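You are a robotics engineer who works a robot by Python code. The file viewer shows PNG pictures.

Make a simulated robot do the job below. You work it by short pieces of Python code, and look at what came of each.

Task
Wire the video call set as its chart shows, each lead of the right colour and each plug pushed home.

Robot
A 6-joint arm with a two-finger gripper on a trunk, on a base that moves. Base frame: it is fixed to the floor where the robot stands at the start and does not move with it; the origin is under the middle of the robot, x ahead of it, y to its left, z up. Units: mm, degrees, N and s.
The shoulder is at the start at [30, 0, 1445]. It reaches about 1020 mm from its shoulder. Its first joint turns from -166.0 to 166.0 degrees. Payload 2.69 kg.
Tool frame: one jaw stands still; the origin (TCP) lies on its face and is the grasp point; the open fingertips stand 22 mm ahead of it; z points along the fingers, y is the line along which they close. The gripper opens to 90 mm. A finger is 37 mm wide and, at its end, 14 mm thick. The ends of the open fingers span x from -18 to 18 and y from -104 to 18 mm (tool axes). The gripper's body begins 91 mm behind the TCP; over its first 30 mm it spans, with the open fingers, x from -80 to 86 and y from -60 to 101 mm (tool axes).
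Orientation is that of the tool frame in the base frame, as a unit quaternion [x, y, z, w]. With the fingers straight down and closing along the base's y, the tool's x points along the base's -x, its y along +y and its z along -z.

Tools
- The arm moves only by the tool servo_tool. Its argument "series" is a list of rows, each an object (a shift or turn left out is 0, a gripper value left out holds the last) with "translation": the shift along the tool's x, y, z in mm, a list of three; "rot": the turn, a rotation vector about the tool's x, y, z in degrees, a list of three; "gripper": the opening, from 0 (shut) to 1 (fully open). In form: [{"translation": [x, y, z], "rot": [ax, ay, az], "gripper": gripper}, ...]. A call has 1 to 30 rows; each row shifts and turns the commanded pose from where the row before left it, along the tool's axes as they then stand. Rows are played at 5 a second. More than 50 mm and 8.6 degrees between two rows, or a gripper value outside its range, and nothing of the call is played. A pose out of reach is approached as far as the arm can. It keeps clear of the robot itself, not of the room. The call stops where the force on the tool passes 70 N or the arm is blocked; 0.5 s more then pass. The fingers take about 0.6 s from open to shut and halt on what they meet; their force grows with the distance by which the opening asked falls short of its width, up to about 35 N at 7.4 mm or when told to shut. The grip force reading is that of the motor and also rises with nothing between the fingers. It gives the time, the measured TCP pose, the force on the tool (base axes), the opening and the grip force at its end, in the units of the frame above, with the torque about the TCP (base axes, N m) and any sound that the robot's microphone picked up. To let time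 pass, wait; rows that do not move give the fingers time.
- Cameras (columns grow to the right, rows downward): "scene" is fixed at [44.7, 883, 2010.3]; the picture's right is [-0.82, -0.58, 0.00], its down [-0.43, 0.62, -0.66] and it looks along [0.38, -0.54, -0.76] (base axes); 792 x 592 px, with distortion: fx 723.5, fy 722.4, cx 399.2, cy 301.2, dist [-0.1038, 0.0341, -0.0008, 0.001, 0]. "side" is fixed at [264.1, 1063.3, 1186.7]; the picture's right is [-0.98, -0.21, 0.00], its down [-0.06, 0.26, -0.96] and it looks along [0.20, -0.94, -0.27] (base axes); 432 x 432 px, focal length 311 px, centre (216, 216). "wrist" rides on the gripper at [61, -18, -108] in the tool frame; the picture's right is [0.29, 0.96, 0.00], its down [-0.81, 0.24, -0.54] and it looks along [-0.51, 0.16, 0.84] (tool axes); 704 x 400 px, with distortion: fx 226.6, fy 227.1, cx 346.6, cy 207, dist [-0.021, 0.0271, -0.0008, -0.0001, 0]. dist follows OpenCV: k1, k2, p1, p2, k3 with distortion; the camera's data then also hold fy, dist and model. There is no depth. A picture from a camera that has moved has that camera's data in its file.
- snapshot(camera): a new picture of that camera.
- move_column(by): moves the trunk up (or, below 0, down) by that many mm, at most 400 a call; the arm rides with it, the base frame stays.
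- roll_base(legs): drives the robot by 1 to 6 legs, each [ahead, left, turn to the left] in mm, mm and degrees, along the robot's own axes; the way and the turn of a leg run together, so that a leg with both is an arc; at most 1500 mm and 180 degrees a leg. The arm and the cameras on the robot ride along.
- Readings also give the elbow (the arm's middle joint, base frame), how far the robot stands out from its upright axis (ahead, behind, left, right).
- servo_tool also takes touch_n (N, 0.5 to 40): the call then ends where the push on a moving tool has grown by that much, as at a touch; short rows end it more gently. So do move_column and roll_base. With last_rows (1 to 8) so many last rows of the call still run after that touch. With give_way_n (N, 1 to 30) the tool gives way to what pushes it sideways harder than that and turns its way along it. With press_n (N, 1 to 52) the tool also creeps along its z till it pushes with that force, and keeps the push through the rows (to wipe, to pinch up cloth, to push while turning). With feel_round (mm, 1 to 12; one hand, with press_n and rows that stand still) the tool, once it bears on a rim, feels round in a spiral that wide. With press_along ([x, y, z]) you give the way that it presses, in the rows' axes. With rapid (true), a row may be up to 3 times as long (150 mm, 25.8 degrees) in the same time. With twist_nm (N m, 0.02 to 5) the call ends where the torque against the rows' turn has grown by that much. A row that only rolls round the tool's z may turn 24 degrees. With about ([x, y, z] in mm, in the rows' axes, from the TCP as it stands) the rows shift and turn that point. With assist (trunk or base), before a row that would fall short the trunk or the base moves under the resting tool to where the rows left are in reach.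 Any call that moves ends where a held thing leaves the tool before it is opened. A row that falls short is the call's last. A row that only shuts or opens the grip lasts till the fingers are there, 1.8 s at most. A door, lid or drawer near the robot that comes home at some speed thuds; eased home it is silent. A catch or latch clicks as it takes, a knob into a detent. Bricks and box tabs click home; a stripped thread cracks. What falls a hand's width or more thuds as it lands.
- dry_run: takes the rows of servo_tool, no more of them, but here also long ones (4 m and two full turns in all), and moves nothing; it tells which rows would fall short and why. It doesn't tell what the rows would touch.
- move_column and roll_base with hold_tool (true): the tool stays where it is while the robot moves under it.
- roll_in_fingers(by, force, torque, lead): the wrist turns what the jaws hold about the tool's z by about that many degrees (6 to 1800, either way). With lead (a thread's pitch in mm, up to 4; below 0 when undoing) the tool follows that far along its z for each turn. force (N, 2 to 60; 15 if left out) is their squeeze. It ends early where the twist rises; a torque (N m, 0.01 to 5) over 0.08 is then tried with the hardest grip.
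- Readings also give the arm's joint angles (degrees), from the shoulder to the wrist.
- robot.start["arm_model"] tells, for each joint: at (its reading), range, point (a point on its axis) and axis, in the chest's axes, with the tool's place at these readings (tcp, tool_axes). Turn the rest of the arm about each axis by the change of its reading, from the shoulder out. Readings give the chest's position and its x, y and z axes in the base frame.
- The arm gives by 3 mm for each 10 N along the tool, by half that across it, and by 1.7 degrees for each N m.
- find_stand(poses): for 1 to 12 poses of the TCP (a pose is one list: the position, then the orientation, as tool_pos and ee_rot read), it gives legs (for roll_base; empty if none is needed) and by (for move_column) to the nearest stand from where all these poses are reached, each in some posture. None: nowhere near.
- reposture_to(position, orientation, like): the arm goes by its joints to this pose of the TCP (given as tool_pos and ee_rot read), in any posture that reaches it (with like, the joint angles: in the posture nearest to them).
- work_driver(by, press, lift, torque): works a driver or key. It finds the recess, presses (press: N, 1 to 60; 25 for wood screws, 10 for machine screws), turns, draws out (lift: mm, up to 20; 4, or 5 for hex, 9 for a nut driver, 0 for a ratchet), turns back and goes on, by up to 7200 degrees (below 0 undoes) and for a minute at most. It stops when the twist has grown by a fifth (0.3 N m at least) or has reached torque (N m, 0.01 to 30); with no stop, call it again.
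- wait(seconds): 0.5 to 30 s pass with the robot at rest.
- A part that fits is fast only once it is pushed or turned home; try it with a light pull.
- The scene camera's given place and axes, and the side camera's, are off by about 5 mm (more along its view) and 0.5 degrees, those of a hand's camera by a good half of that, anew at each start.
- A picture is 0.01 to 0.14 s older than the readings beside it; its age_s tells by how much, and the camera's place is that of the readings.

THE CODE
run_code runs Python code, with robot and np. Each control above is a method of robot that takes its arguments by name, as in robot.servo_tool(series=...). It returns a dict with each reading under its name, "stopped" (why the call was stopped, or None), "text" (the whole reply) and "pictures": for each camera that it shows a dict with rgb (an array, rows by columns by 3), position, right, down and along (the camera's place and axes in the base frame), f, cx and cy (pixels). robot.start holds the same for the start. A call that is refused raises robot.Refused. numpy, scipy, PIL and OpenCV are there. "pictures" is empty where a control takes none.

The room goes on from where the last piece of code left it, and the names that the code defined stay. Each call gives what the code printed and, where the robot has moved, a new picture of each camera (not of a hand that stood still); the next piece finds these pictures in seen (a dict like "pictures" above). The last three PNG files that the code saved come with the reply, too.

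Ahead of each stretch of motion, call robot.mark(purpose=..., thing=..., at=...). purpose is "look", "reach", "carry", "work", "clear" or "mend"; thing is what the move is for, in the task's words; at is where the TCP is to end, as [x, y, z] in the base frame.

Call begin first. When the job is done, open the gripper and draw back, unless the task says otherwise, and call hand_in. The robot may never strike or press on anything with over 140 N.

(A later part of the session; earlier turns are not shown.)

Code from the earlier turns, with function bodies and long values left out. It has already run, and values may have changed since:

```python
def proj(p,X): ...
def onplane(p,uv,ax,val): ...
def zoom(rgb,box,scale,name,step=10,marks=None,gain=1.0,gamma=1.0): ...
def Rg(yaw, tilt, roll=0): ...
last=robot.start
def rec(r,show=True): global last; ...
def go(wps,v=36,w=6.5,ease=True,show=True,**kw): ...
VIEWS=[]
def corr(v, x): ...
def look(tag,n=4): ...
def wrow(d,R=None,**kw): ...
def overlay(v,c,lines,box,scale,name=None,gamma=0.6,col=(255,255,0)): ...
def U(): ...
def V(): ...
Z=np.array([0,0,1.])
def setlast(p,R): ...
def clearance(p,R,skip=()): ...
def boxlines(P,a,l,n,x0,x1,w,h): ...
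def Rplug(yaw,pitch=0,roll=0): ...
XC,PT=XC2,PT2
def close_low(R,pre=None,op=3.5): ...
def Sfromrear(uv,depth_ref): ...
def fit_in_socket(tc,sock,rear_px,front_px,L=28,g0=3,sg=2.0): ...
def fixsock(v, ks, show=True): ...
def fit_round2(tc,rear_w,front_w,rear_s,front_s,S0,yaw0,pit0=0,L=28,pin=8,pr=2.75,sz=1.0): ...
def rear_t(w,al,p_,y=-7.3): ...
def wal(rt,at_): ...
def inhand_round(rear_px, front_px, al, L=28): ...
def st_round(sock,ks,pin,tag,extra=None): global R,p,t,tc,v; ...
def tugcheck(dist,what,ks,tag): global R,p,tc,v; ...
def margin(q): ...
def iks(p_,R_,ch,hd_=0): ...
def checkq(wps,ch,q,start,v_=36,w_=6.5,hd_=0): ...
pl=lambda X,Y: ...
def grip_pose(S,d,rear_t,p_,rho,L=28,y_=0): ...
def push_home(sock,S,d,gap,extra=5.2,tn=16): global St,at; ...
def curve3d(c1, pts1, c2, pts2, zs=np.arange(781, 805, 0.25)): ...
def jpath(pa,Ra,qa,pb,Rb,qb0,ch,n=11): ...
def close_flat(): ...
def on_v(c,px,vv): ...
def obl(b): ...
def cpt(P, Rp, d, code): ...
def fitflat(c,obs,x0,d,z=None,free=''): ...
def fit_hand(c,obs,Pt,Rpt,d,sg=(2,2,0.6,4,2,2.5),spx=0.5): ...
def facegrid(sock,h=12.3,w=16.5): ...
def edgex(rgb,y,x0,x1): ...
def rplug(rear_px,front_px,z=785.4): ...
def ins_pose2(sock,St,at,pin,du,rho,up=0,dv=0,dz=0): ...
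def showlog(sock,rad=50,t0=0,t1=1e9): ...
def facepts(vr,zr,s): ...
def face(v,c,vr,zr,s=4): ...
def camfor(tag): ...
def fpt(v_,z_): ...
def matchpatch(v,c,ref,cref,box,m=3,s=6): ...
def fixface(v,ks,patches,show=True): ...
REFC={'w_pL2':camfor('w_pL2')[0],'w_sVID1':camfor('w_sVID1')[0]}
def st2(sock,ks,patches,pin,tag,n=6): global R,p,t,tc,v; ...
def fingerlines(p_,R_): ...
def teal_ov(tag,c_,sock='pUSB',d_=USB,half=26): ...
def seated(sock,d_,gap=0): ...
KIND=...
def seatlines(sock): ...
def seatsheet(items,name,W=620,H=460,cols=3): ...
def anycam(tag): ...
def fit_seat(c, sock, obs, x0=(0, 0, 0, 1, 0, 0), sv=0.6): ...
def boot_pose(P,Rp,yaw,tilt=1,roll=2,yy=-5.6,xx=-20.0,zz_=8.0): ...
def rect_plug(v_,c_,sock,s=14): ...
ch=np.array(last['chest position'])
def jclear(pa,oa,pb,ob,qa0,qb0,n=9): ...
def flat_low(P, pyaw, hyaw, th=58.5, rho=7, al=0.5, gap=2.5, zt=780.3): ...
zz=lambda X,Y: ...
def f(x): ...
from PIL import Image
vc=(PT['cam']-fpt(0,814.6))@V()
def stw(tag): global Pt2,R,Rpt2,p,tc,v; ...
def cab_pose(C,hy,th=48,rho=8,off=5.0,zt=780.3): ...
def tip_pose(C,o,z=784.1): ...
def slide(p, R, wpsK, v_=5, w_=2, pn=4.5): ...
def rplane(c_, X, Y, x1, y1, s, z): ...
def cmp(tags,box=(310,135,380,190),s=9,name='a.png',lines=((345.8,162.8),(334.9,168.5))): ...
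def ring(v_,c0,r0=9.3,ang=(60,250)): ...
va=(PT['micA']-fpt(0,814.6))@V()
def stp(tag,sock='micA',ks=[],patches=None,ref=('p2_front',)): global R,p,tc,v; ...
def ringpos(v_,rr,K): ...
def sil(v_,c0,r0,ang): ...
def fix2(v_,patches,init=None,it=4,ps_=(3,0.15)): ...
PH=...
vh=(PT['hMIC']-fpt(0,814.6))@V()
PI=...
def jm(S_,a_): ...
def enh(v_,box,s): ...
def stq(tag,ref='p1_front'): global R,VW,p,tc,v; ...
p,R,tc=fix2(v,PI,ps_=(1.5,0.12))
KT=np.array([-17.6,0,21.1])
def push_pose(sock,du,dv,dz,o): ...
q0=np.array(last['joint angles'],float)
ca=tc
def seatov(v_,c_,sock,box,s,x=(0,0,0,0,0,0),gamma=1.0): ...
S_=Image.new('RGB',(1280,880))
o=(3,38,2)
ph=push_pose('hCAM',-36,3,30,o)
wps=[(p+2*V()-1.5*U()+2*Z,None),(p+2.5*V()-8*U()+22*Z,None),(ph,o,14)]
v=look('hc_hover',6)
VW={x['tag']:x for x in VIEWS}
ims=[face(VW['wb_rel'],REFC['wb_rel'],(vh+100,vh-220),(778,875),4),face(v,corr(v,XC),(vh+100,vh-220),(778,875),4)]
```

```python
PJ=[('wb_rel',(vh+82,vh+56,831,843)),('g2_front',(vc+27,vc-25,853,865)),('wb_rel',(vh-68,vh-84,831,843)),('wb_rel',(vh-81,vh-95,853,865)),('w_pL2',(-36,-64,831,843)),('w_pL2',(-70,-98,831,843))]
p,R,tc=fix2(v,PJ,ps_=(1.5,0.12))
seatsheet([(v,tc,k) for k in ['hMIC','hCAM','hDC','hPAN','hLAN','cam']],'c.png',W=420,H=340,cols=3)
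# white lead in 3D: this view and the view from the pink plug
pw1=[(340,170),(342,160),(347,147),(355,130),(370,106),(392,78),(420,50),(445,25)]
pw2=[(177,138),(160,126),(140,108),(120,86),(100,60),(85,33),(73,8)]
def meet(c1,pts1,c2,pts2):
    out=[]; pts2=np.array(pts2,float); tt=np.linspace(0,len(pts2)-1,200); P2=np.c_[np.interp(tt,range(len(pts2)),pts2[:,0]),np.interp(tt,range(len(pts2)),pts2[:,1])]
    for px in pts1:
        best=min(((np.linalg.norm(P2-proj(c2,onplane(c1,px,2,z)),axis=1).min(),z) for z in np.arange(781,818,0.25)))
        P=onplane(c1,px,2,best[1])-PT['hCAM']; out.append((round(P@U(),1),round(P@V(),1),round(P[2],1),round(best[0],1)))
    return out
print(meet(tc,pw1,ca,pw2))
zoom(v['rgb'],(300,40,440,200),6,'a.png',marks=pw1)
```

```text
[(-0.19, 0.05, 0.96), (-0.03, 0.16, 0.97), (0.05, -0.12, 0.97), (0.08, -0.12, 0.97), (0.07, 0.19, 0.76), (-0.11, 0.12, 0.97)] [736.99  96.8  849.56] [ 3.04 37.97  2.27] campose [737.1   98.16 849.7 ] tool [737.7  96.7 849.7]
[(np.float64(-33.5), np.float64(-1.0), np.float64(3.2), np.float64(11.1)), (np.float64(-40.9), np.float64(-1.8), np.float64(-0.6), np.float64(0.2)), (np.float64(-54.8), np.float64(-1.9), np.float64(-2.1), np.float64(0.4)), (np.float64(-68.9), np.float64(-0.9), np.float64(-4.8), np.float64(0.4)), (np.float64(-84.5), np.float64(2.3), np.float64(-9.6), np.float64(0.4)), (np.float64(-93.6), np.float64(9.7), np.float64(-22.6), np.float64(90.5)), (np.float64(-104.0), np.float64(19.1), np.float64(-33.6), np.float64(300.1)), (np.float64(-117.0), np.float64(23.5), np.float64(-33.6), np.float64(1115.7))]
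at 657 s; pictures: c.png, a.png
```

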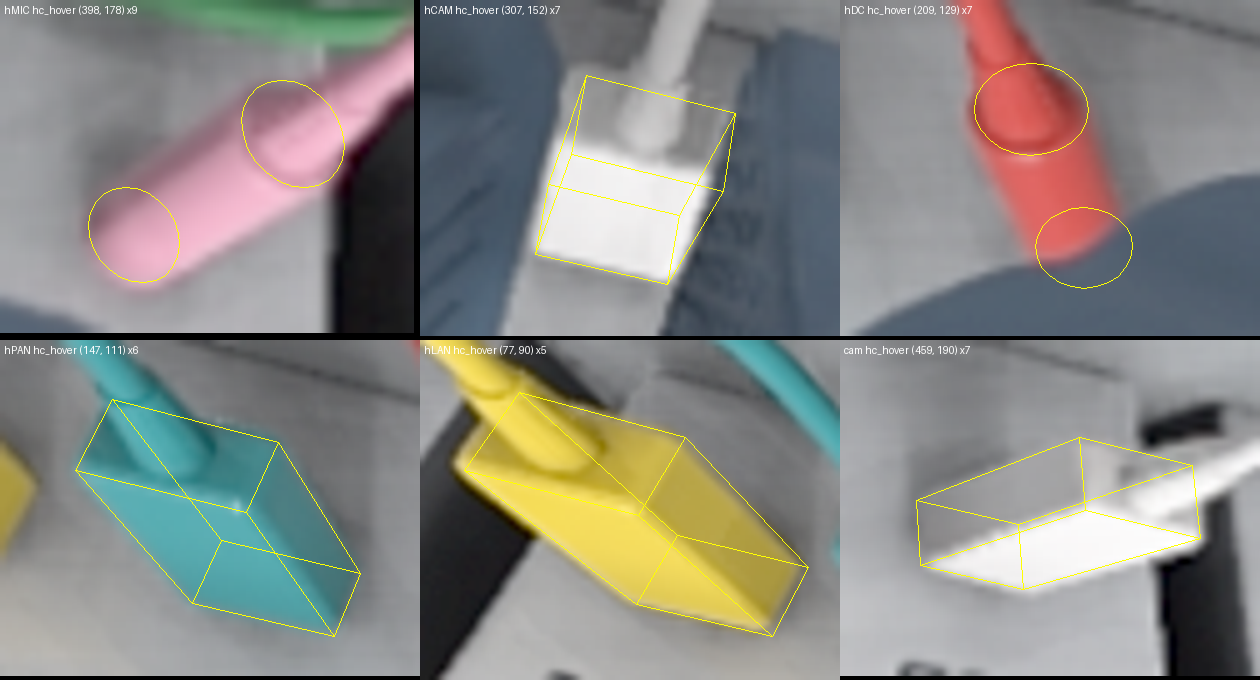

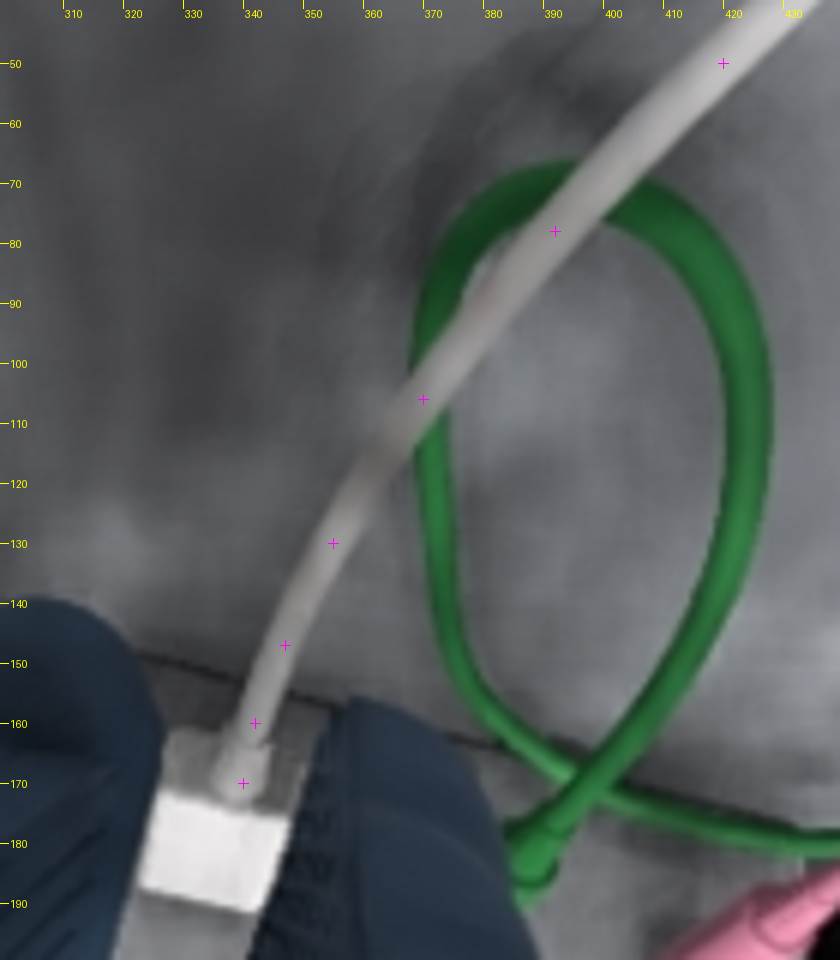

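```python
o=(2.5,38,2)
pd=push_pose('hCAM',-32.5,2.6,1.0,o)
setlast(p,R); robot.mark(purpose='mend',thing='white plug in CALL HUB CAM: fingertip behind it',at=pd.tolist())
r=go([(push_pose('hCAM',-35,2.8,12,o),o,10),(pd,o)],v=9,w=3)
v=look('hc_low',6); VW={x['tag']:x for x in VIEWS}
PJ2=[('wb_rel',(vh+82,vh+56,831,843)),('g2_front',(vc+27,vc-25,853,865)),('wb_rel',(vh-68,vh-80,831,843)),('w_pL2',(-44,-64,831,843)),('w_pL2',(-70,-98,831,843))]
p,R,tc=fix2(v,PJ2,ps_=(1.5,0.12))
def ktstate(): 
    k=p+R@KT-PT['hCAM']; return np.round([k@U(),k@V(),k[2]],2)
print(ktstate())
ims=[seatov(v,tc,'hCAM',(300,170,380,250),10,gamma=0.8)]
ims[0].save('a.png')
```

```text
t 658.0 pos [742.2, 98.9, 821.7] ytr [ 2.52 38.1   1.68] F [-0.1, 0.0, 0.5] T [0.01, 0.01, 0.02] w 9.8 ff 0.1 stop None
   q [-21.5, 49.6, 0.0, 109.9, 32.0, -19.6, -14.5]
   > joints allow a turn about the tool's z of: [190.0, -160.0]
   rows 6 err [1.78 1.72 0.34] [ 0.02  0.1  -0.32]
[(-0.13, 0.04, 0.97), (0.0, 0.12, 0.97), (0.05, -0.12, 0.98), (-0.01, 0.1, 0.25), (-0.0, 0.12, 0.97)] [740.82  97.38 822.01] [ 2.52 38.16  1.75] campose [740.38  97.11 820.98] tool [742.2  98.9 821.7]
[-32.08   2.76   1.73]
at 658 s; pictures: scene, wrist, side, a.png
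```

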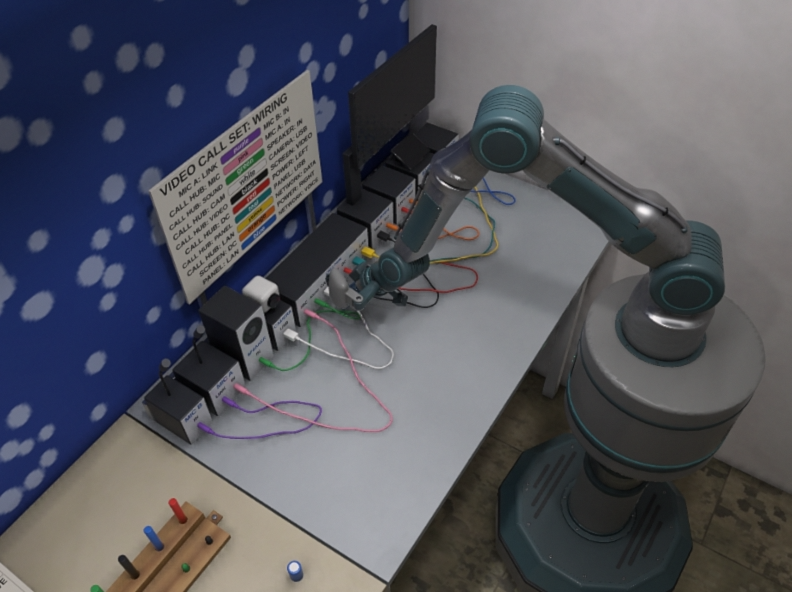

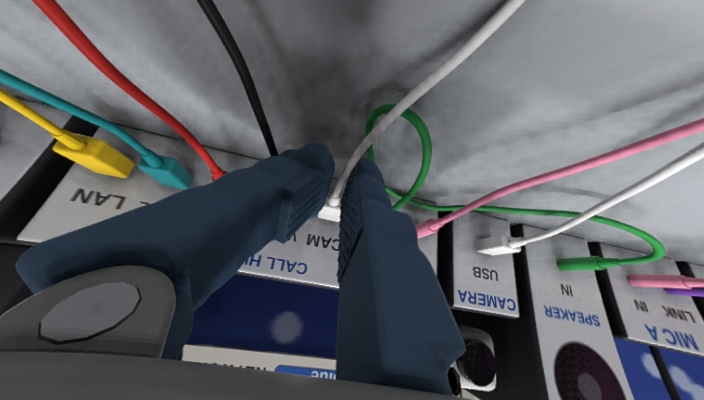

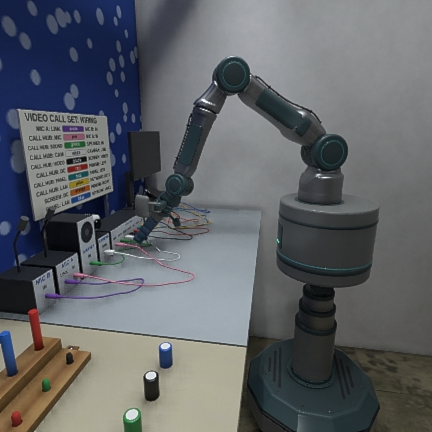

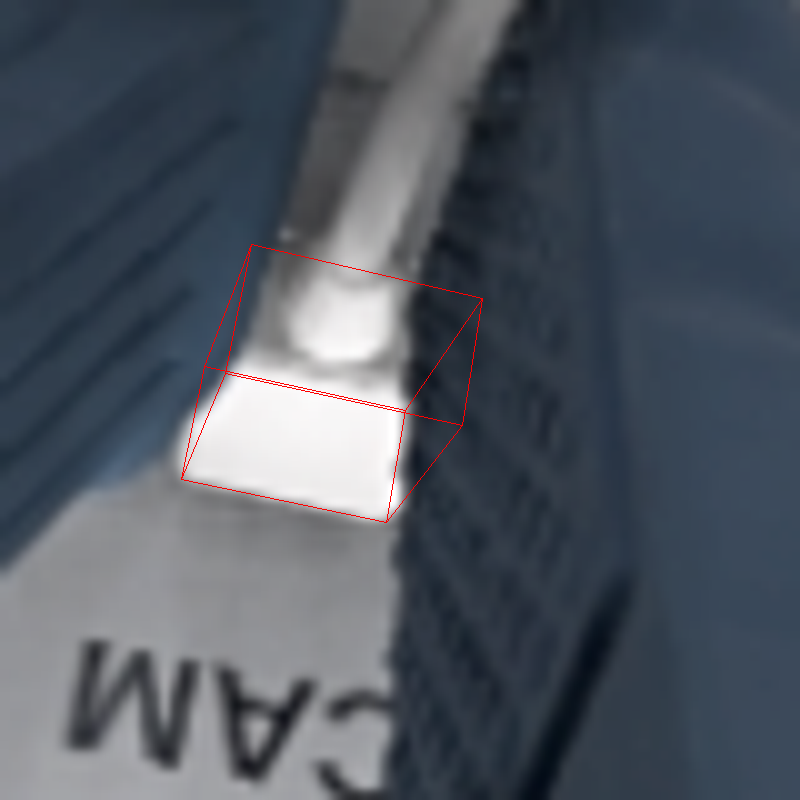

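```python
setlast(p,R); robot.mark(purpose='work',thing='press white plug square in CALL HUB CAM',at=(p+5*U()+1*V()).tolist())
rows=[wrow(1.5*U()-0.8*V()-1.2*Z,R)]+[wrow(1.0*U(),R)]*7
r=rec(robot.servo_tool(series=rows,touch_n=3.5))
def sth(tag):
    global v,p,R,tc,VW
    v=look(tag,5); VW={x['tag']:x for x in VIEWS}; p,R,tc=fix2(v,[PJ2[i] for i in (0,1,2,4)],ps_=(1.5,0.12)); print('corner',ktstate())
    seatov(v,tc,'hCAM',(300,170,380,250),10,gamma=0.8).save('a.png')
sth('hc_touch')
```

```text
t 659.9 pos [746.8, 98.5, 820.0] ytr [ 2.52 38.1   1.68] F [-0.6, 0.3, 1.1] T [-0.02, 0.02, 0.03] w 9.8 ff 0.0 stop stopped in row 7: the force on the tool changed by as much as was asked; the commanded pose now lies on the row's line, as far along as the tool got
   q [-21.3, 50.2, 0.0, 108.9, 32.4, -19.1, -15.1]
   > joints allow a turn about the tool's z of: [190.0, -150.0]
   > stopped in row 7: the force on the tool changed by as much as was asked; the commanded pose now lies on the row's line, as far along as the tool got
[(-0.13, 0.05, 0.97), (-0.01, 0.11, 0.97), (0.05, -0.11, 0.97), (0.02, 0.16, 0.97)] [745.62  98.01 819.88] [ 2.55 38.17  1.73] campose [746.    98.59 820.77] tool [746.8  98.5 820. ]
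corner [-27.25   3.2   -0.39]
at 660 s; pictures: scene, wrist, side, a.png
```

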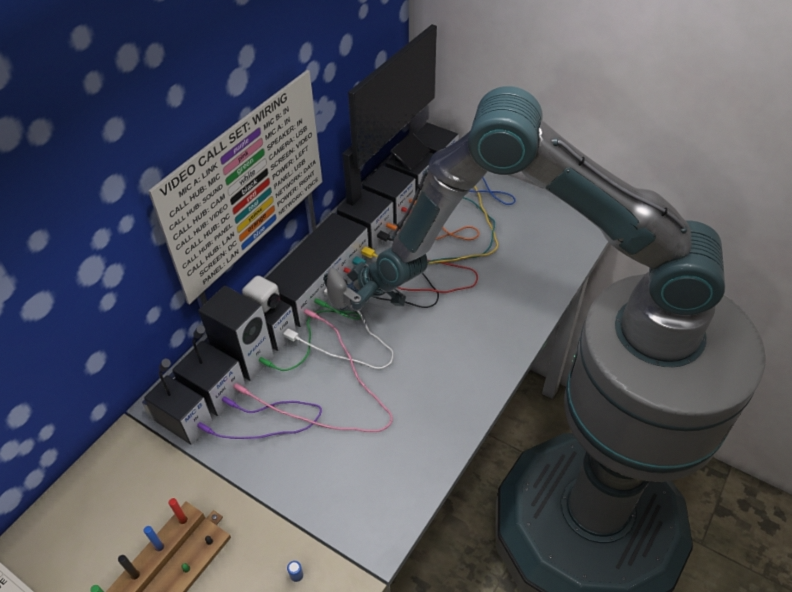

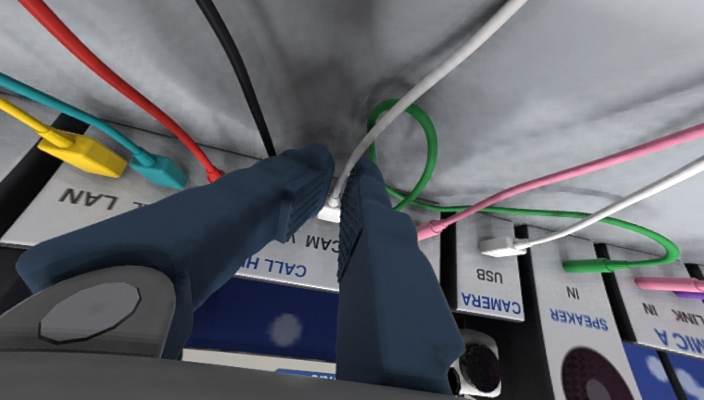

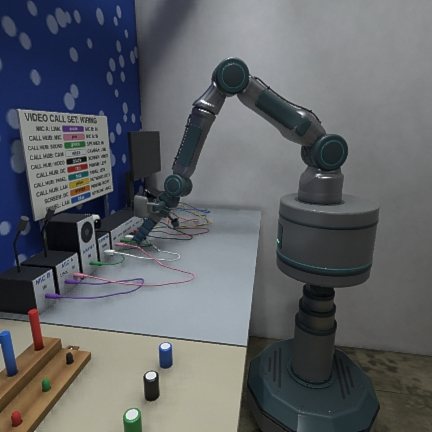

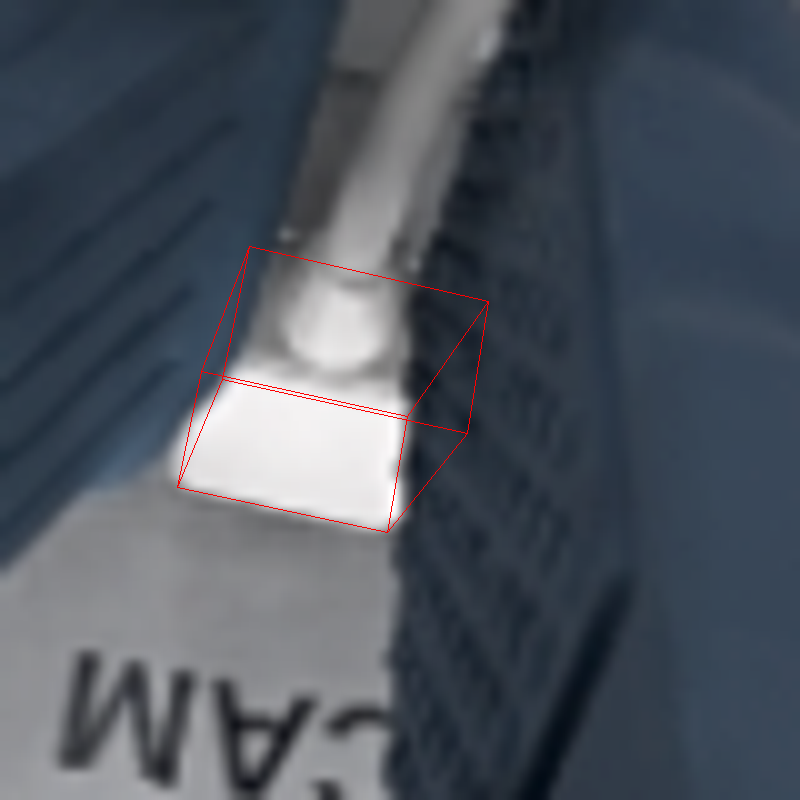

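```python
rows=[wrow(1.1*U()+0.2*Z+0.05*V(),R)]*4+[{},{},{}]
r=rec(robot.servo_tool(series=rows,touch_n=14))
sth('hc_push1')
```

```text
t 661.5 pos [747.3, 98.8, 820.4] ytr [ 2.62 37.74  1.65] F [-8.8, 1.0, -0.8] T [0.0, 0.06, 0.07] w 9.8 ff 0.1 stop None
   q [-21.2, 50.3, 0.0, 108.5, 33.0, -18.4, -15.8]
   > mean force: [-9.39, 1.27, -0.75]
   > joints allow a turn about the tool's z of: [190.0, -150.0]
[(-0.09, 0.01, 0.97), (0.0, 0.09, 0.98), (0.05, -0.1, 0.97), (0.02, 0.17, 0.97)] [746.15  98.19 820.39] [ 2.62 37.71  1.74] campose [745.27  98.74 820.7 ] tool [747.3  98.8 820.4]
corner [-26.76   3.41  -0.1 ]
at 661 s; pictures: scene, wrist, side, a.png
```

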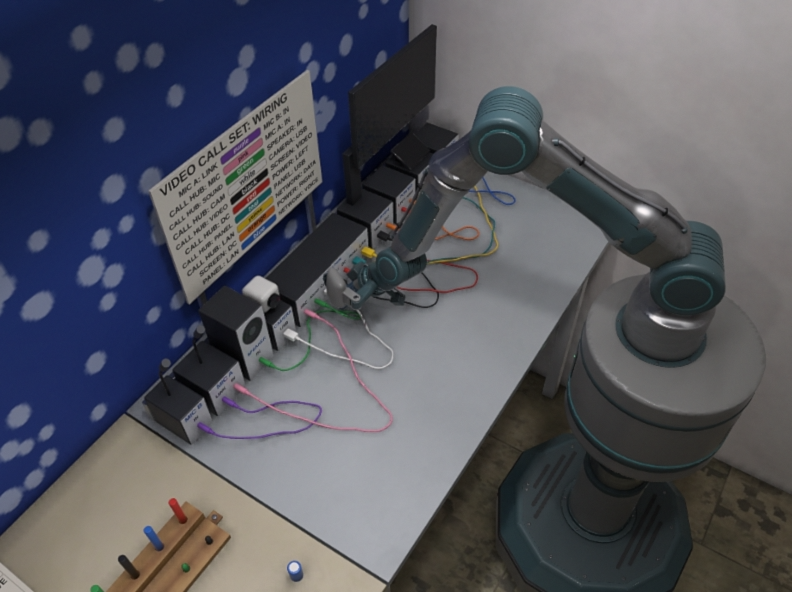

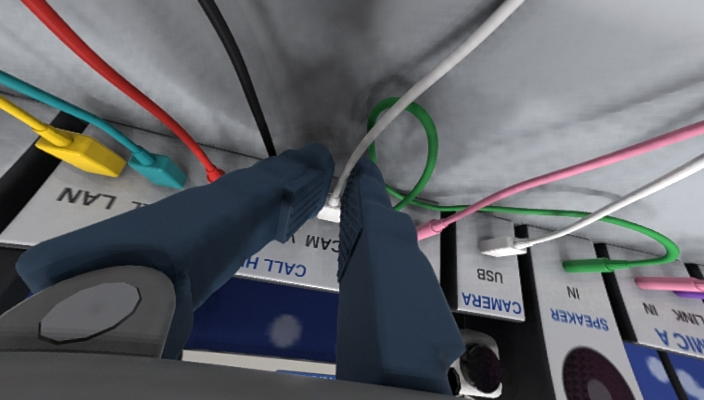

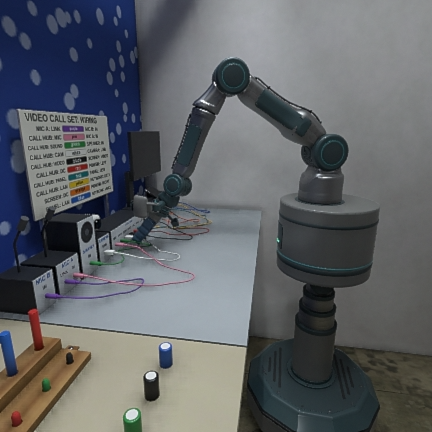

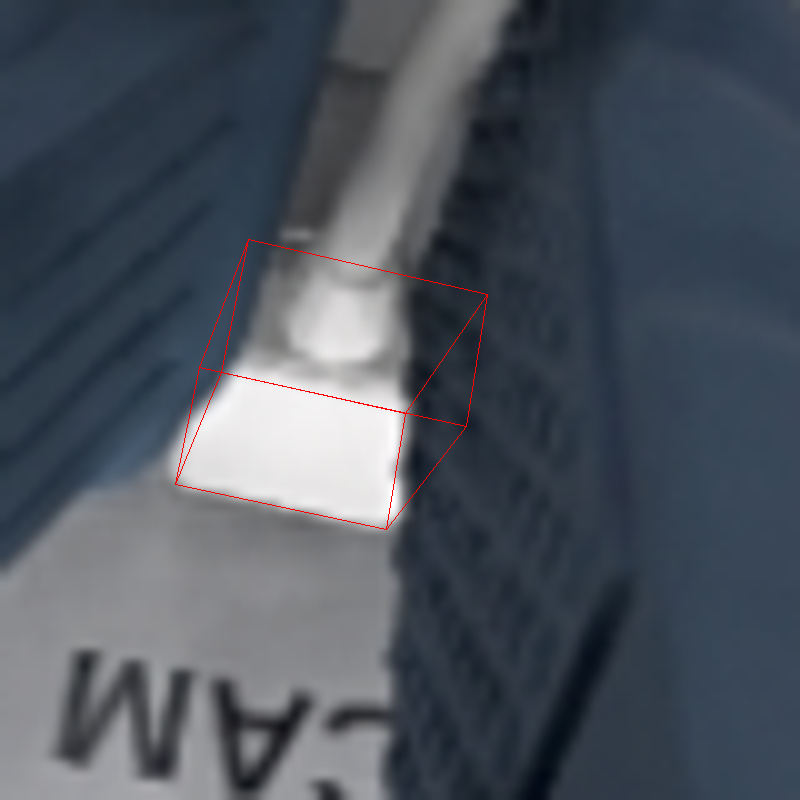

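```python
rows=[wrow(0.6*U()+0.2*Z+0.35*V(),R)]*4+[{},{},{}]
r=rec(robot.servo_tool(series=rows,touch_n=12))
sth('hc_push2')
```

```text
t 663.0 pos [747.5, 100.1, 821.2] ytr [ 2.77 37.64  1.72] F [-14.5, 2.6, -1.5] T [0.05, 0.13, 0.1] w 9.8 ff 0.0 stop None
   q [-21.2, 50.2, 0.0, 108.1, 33.7, -17.7, -16.7]
   > mean force: [-13.38, 2.44, -1.3]
   > joints allow a turn about the tool's z of: [190.0, -150.0]
[(-0.13, 0.07, 0.97), (-0.02, 0.13, 0.98), (0.06, -0.13, 0.97), (0.0, 0.14, 0.97)] [747.11  99.84 821.26] [ 2.78 37.5   1.74] campose [746.13 100.35 821.1 ] tool [747.5 100.1 821.2]
corner [-25.76   5.08   0.68]
at 663 s; pictures: scene, wrist, side, a.png
```

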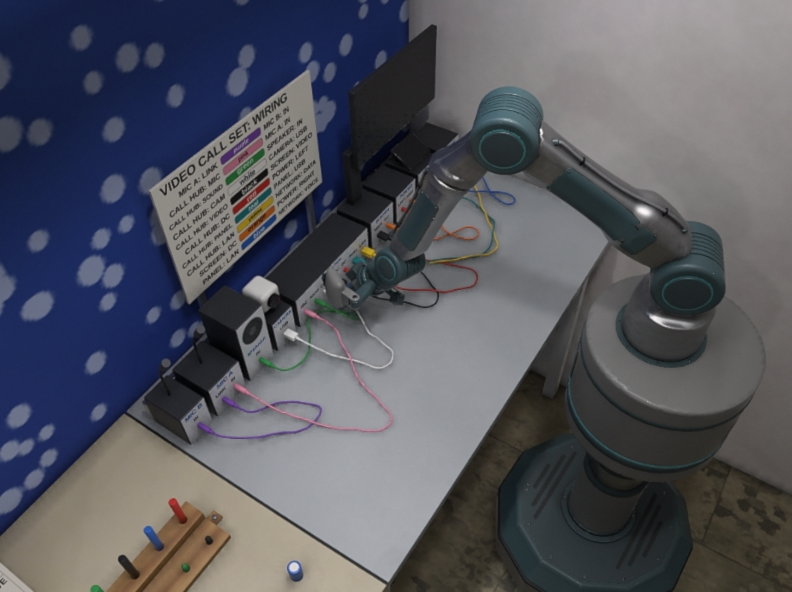

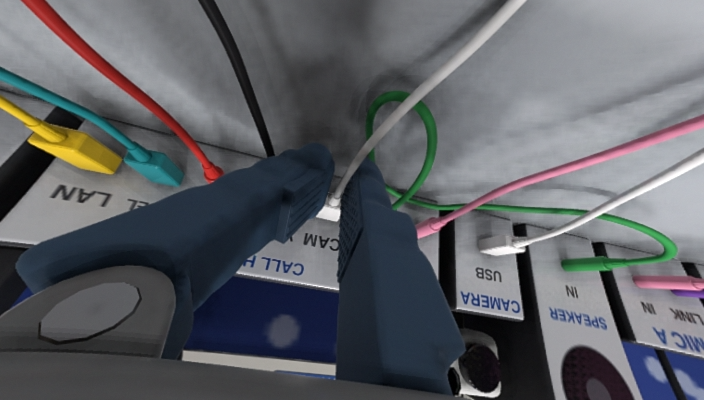

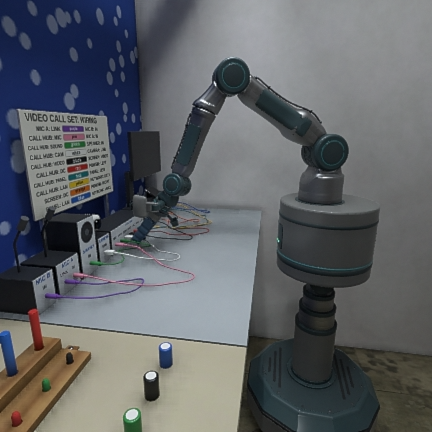

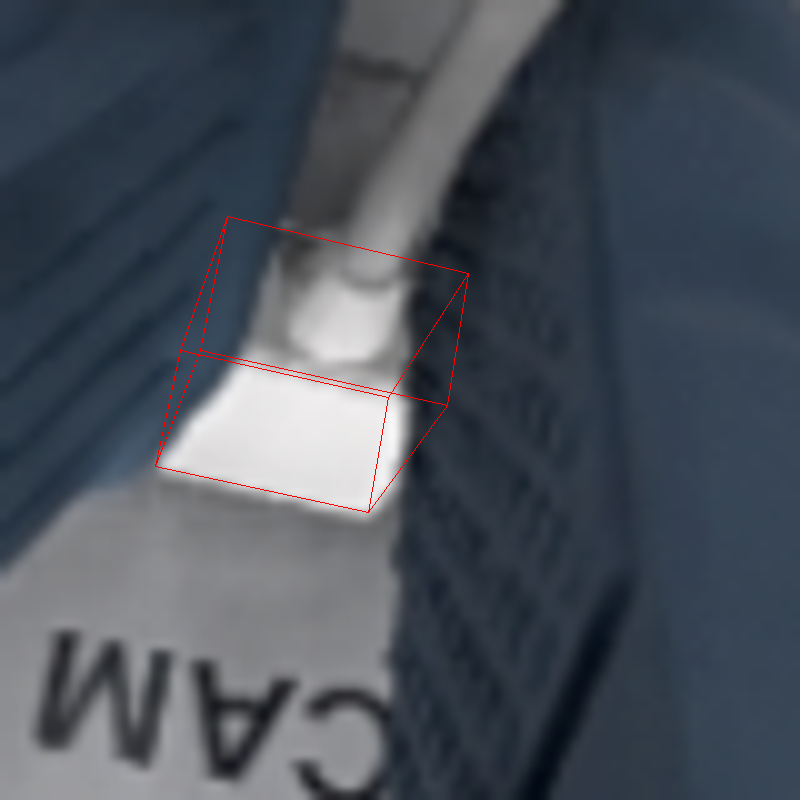

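```python
pe=np.array([735,-50,882.]); oe=(2.5,55,8)
robot.mark(purpose='clear',thing='white plug in CALL HUB CAM',at=pe.tolist())
r=rec(robot.servo_tool(series=[wrow(-4*U()+0.45*Z+0.2*V(),R),wrow(-4*U()+0.45*Z,R)]))
p=p-2*U(); setlast(p,R)
r=go([(p-4*U()+26*Z,None),(p+[-10,-40,55],(2.5,44,4)),(pe,oe)],v=26,w=5)
v=look('fin1',6); VW={x['tag']:x for x in VIEWS}
ims=[face(v,corr(v,XC),(150,-330),(778,875),3)]
Image.fromarray(np.clip(np.vstack(ims),0,255).astype(np.uint8)).save('b.png')
```

```text
t 663.7 pos [747.0, 100.5, 822.7] ytr [ 2.63 38.    1.64] F [0.2, 3.3, -1.8] T [0.01, 0.07, 0.08] w 9.8 ff 0.0 stop None
   q [-21.4, 49.8, 0.0, 108.9, 32.9, -18.7, -15.5]
   > joints allow a turn about the tool's z of: [190.0, -150.0]
t 666.2 pos [732.4, -50.8, 885.6] ytr [ 2.16 55.34  8.06] F [-0.8, -0.1, 0.6] T [0.02, 0.05, -0.02] w 9.8 ff 0.0 stop None
   q [-3.1, 43.6, 0.0, 126.6, -5.4, -46.2, 10.9]
   > joints allow a turn about the tool's z of: [160.0, -180.0]
   rows 10 err [-2.6 -0.8  3.6] [-0.34  0.34  0.06]
at 666 s; pictures: scene, wrist, side, b.png
```

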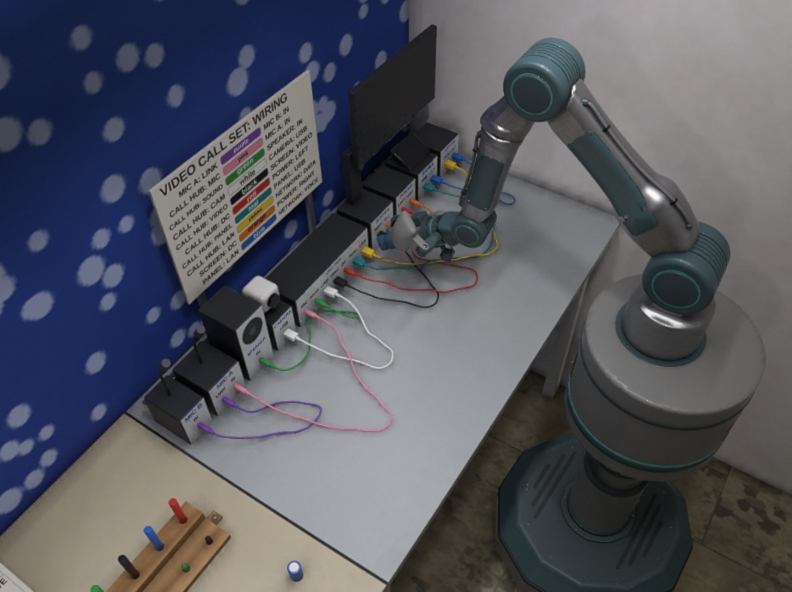

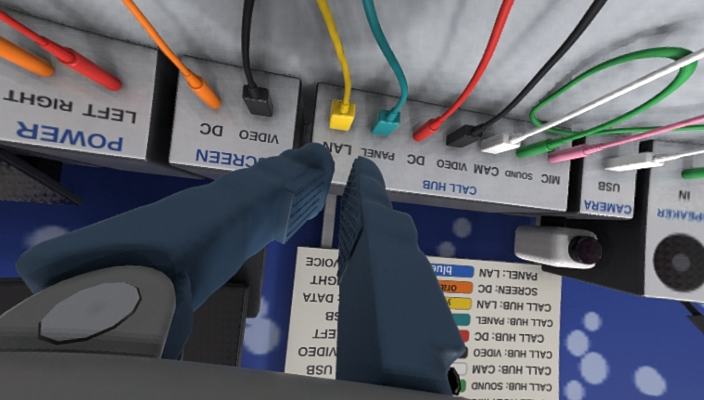

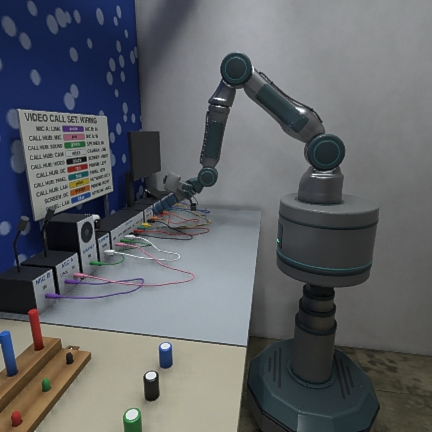

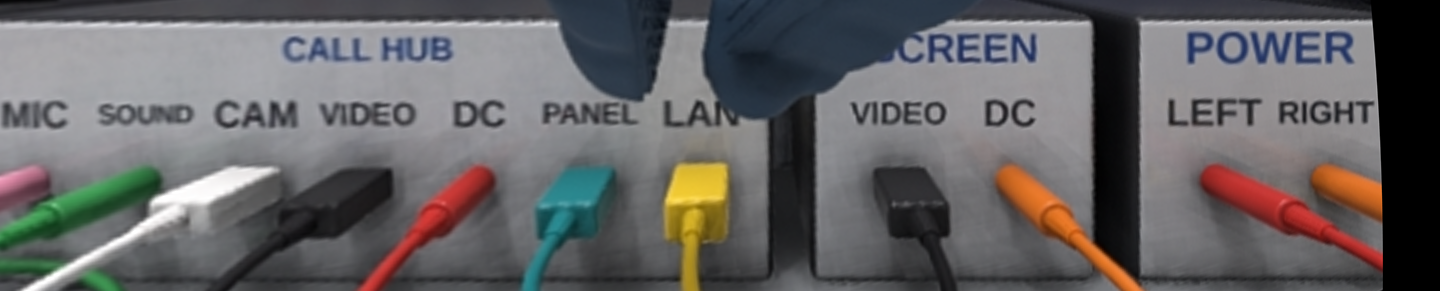

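```python
PK=[('wb_rel',(vh-60,vh-88,831,843)),('wb_rel',(vh-96,vh-128,832,842)),('wb_rel',(vh-82,vh-140,853,865)),('wb_rel',(vh+12,vh-12,831,843)),('w_pL2',(-30,-62,831,843)),('w_pL2',(-133,-168,831,843)),('w_pL2',(-175,-192,830,844)),('pLAN3',(-240,-268,830,844))]
p,R,tc=fix2(v,PK,ps_=(2,0.15))
seatsheet([(v,tc,k) for k in ['hMIC','hSND','hCAM','hVID','hDC','hPAN','hLAN','sVID','sDC','pL','pR','cam']],'c.png',W=420,H=340,cols=4)
ims=[seatov(v,tc,'hCAM',(472,122,528,162),12,gamma=1.0),seatov(v,tc,'hLAN',(315,93,371,133),12,gamma=1.0)]
S_=Image.new('RGB',(1344,480))
for i,im in enumerate(ims): S_.paste(im,(i*672,0))
S_.save('a.png')
```

```text
[(-0.04, -0.08, 0.97), (0.07, -0.11, 0.95), (0.07, -0.08, 0.96), (-0.21, -0.09, 0.78), (0.12, 0.19, 0.9), (-0.11, 0.1, 0.96), (-0.08, -0.02, 0.93), (0.11, -0.18, 0.92)] [731.67 -51.12 885.49] [ 2.23 55.39  8.18] campose [731.23 -49.95 885.61] tool [732.4 -50.8 885.6]
at 666 s; pictures: c.png, a.png
```

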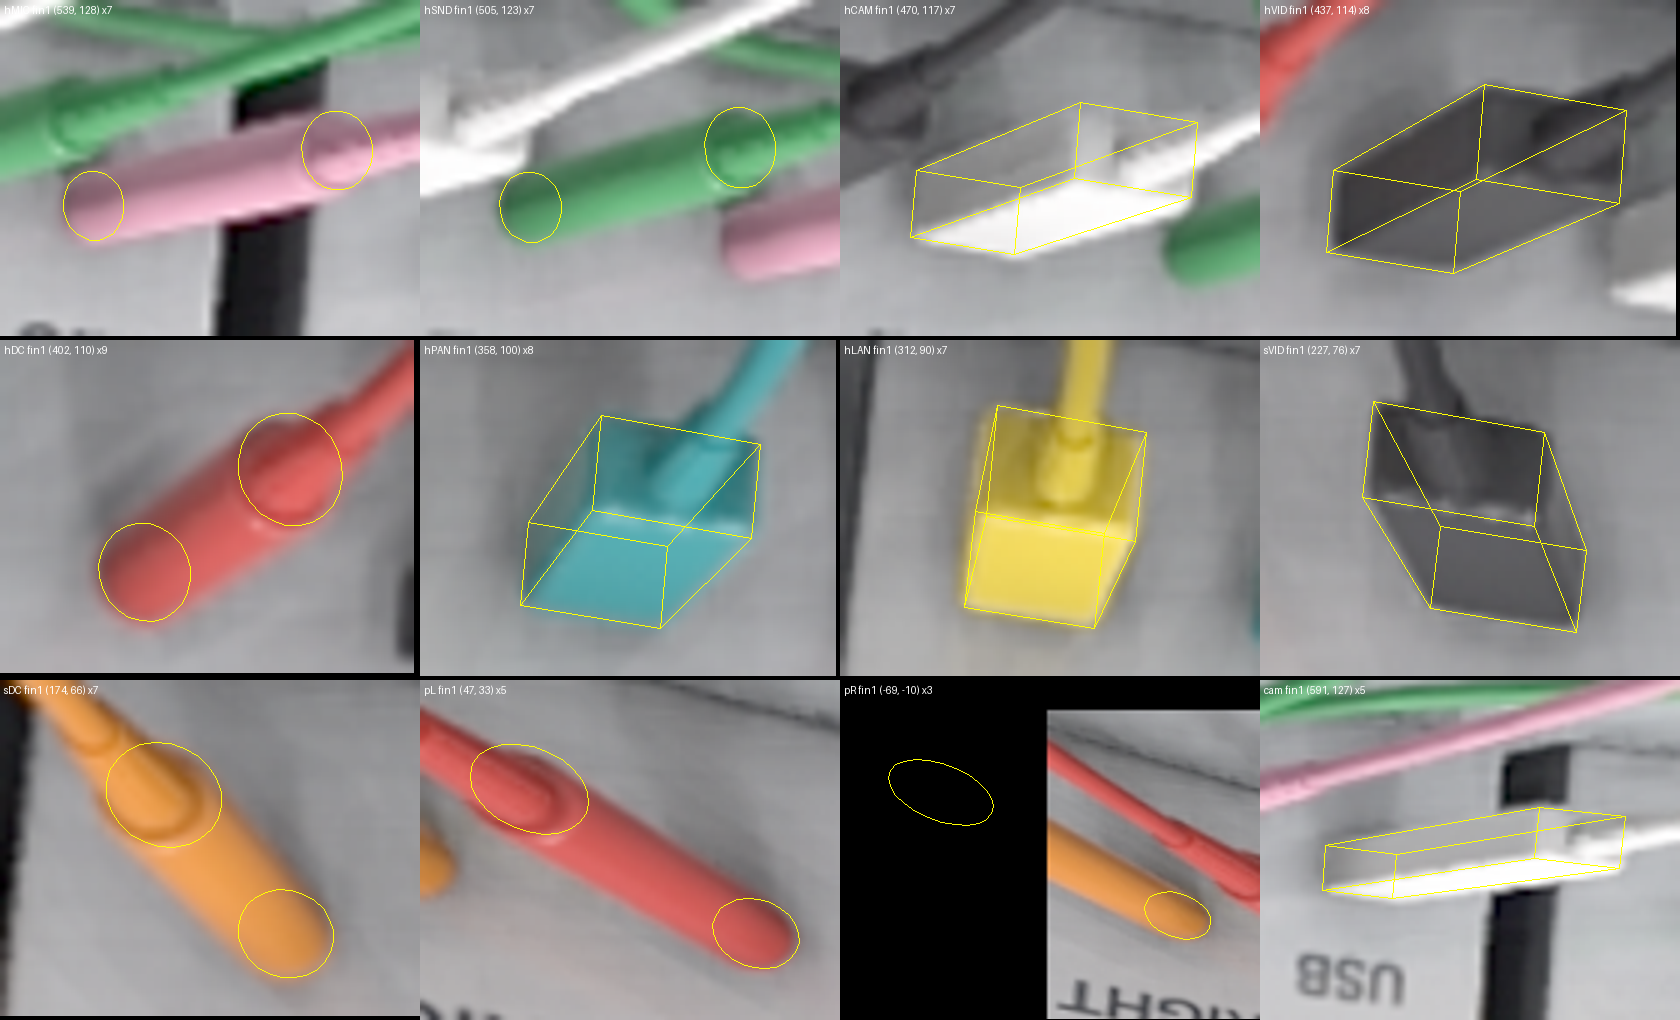

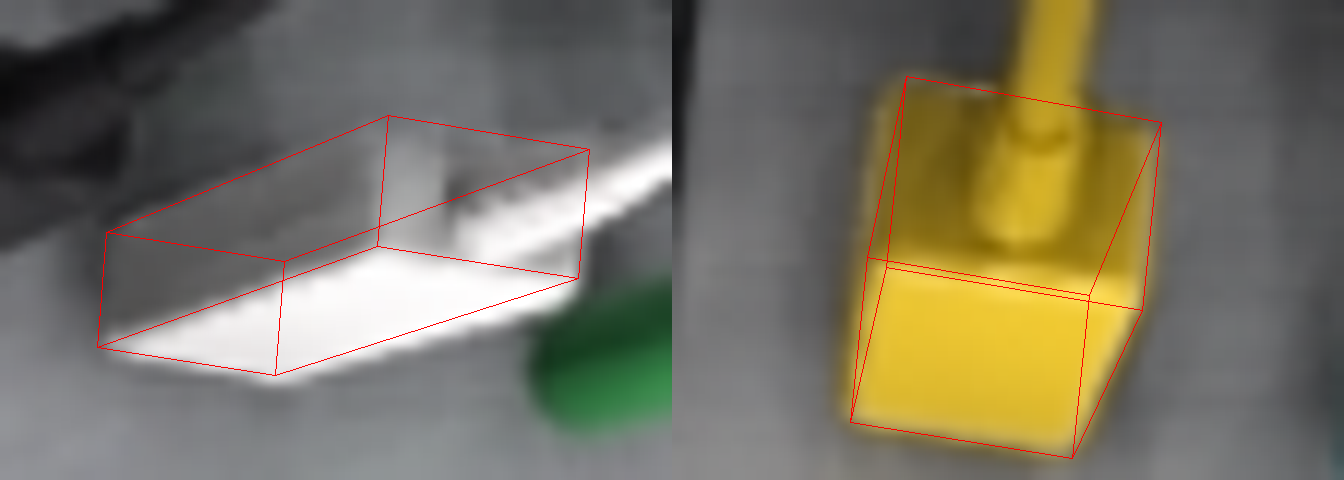

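```python
L=[]
for x in VIEWS:
    if 'position' in x and x['rgb'].shape[1]==704:
        c_=corr(x,XC); P=PT['hLAN']-14*U(); d=np.linalg.norm(P-c_['position']); 
        if (P-c_['position'])@c_['along']>0:
            u=proj(c_,P)
            if 20<u[0]<690 and 15<u[1]<390 and d<260: L.append((x['tag'],int(d),u.round().astype(int).tolist()))
print(L)
```

```text
[('w_black2', 180, [181, 268]), ('w_black2g', 171, [170, 293]), ('w_hVID1', 165, [101, 188]), ('w_hVID2', 157, [89, 167]), ('w_hVID3', 159, [93, 166]), ('w_black1', 173, [261, 269]), ('w_black1g', 164, [263, 287]), ('w_black1h', 166, [263, 286]), ('w_black1i', 158, [293, 280]), ('w_black1j', 156, [294, 284]), ('w_black1k', 160, [297, 274]), ('w_black1l', 155, [314, 272]), ('w_black1m', 154, [315, 274]), ('w_sVID1', 181, [400, 210]), ('w_sVID2', 177, [407, 190]), ('w_sVID3', 176, [405, 192]), ('w_red1e', 229, [386, 114]), ('w_pL1', 246, [540, 200]), ('w_pL2', 244, [541, 202]), ('w_pL3', 239, [549, 199]), ('w_pL4', 238, [546, 197]), ('w_pL5', 238, [551, 202]), ('w_pL6', 238, [554, 197]), ('w_pL7', 237, [546, 195]), ('w_pL8', 234, [560, 216]), ('w_pL9', 233, [556, 216]), ('w_pL10', 243, [541, 214]), ('w_pL11', 239, [547, 214]), ('w_pL12', 240, [548, 216]), ('w_hDC1', 160, [217, 168]), ('w_hDC2', 156, [213, 158]), ('w_hDC3', 146, [204, 159]), ('w_hDC4', 146, [204, 157]), ('w_hDC5', 146, [203, 155]), ('hPAN1', 146, [262, 212]), ('hPAN2', 136, [265, 186]), ('hPAN3', 136, [266, 185]), ('hPAN4', 136, [265, 186]), ('hLAN1', 155, [317, 220]), ('hLAN2', 140, [327, 194]), ('hLAN3', 141, [326, 193]), ('ylan_rel', 141, [327, 195]), ('o1_front', 191, [471, 180]), ('o1_front2', 191, [471, 180]), ('o1_front3', 188, [479, 180]), ('o1_in1', 186, [483, 179]), ('o1_in1b', 187, [483, 178]), ('o1_in2', 186, [486, 179]), ('o1_c', 186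, [483, 180]), ('o1_in3', 182, [489, 180]), ('o1_open', 182, [492, 180]), ('o1_deep', 191, [472, 191]), ('o1_deep2', 191, [473, 192]), ('o1_home', 190, [474, 191]), ('o1_tug', 189, [473, 189]), ('o1_rel', 191, [472, 189]), ('hc_hover', 222, [122, 125]), ('hc_low', 211, [101, 159]), ('hc_touch', 207, [90, 154]), ('hc_push1', 208, [90, 155]), ('hc_push2', 208, [84, 153]), ('fin1', 200, [340, 116])]
at 666 s; pictures: none, as the robot has not moved
```

```python
tags=['o1_front','o1_rel','p1_pre','hc_hover','hc_low','fin1']
cams={}
for t_ in tags:
    try:
        pats={'o1_front':[PK[i] for i in (0,1,2,4)]+[('w_pL2',(-70,-98,831,843)),PK[7]],'o1_rel':[PK[i] for i in (0,1,2,4)]+[('w_pL2',(-70,-98,831,843)),PK[7]],'p1_pre':PH[:7],'hc_hover':PJ,'hc_low':[PJ2[i] for i in (0,1,2,4)],'fin1':PK}[t_]
        cams[t_]=fix2(VW[t_],pats,ps_=(2,0.15))[2]
    except Exception as e: print(t_,e)
seatsheet([(VW[t_],cams[t_],'hLAN') for t_ in cams],'c.png',W=520,H=400,cols=3)
```

```text
[(-0.09, -0.04, 0.9), (0.01, -0.15, 0.97), (0.04, -0.13, 0.96), (0.1, 0.18, 0.97), (-0.06, -0.01, 0.98), (-4.0, -4.0, 0.04)] [ 769.39 -149.66  831.78] [ 3.79 58.74 12.13] campose [ 768.78 -149.17  831.82] tool [ 769.1 -148.8  831.4]
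[(-0.1, -0.1, 0.89), (0.06, -0.17, 0.96), (0.04, -0.19, 0.95), (0.1, 0.21, 0.97), (-0.08, 0.01, 0.98), (4.0, 4.0, 0.1)] [ 775.28 -150.36  826.05] [ 6.22 56.37 11.99] campose [ 775.18 -150.54  826.58] tool [ 776.2 -149.7  824.3]
[(0.09, 0.01, 0.97), (-0.01, 0.12, 0.96), (-0.01, -0.04, 0.93), (0.05, 0.02, 0.9), (-0.0, 0.01, 0.9), (-0.04, -0.08, 0.93), (-0.33, -0.01, 0.8)] [542.23 -81.28 824.48] [-76.95  58.81  12.13] campose [539.41 -79.23 824.73] tool [541.1 -79.6 823.4]
[(-0.16, 0.05, 0.96), (-0.02, 0.17, 0.97), (0.03, -0.12, 0.97), (0.06, -0.12, 0.97), (0.07, 0.19, 0.76), (-0.09, 0.11, 0.97)] [737.    96.76 849.57] [ 3.05 37.97  2.28] campose [737.1   98.16 849.7 ] tool [737.7  96.7 849.7]
[(-0.13, 0.04, 0.97), (0.01, 0.12, 0.97), (0.04, -0.12, 0.98), (0.01, 0.13, 0.97)] [740.82  97.36 822.02] [ 2.52 38.16  1.75] campose [740.38  97.11 820.98] tool [742.2  98.9 821.7]
[(-0.04, -0.08, 0.97), (0.07, -0.11, 0.95), (0.07, -0.08, 0.96), (-0.21, -0.09, 0.78), (0.12, 0.19, 0.9), (-0.11, 0.1, 0.96), (-0.08, -0.02, 0.93), (0.11, -0.18, 0.92)] [731.67 -51.12 885.49] [ 2.23 55.39  8.18] campose [731.23 -49.95 885.61] tool [732.4 -50.8 885.6]
at 666 s; pictures: c.png
```

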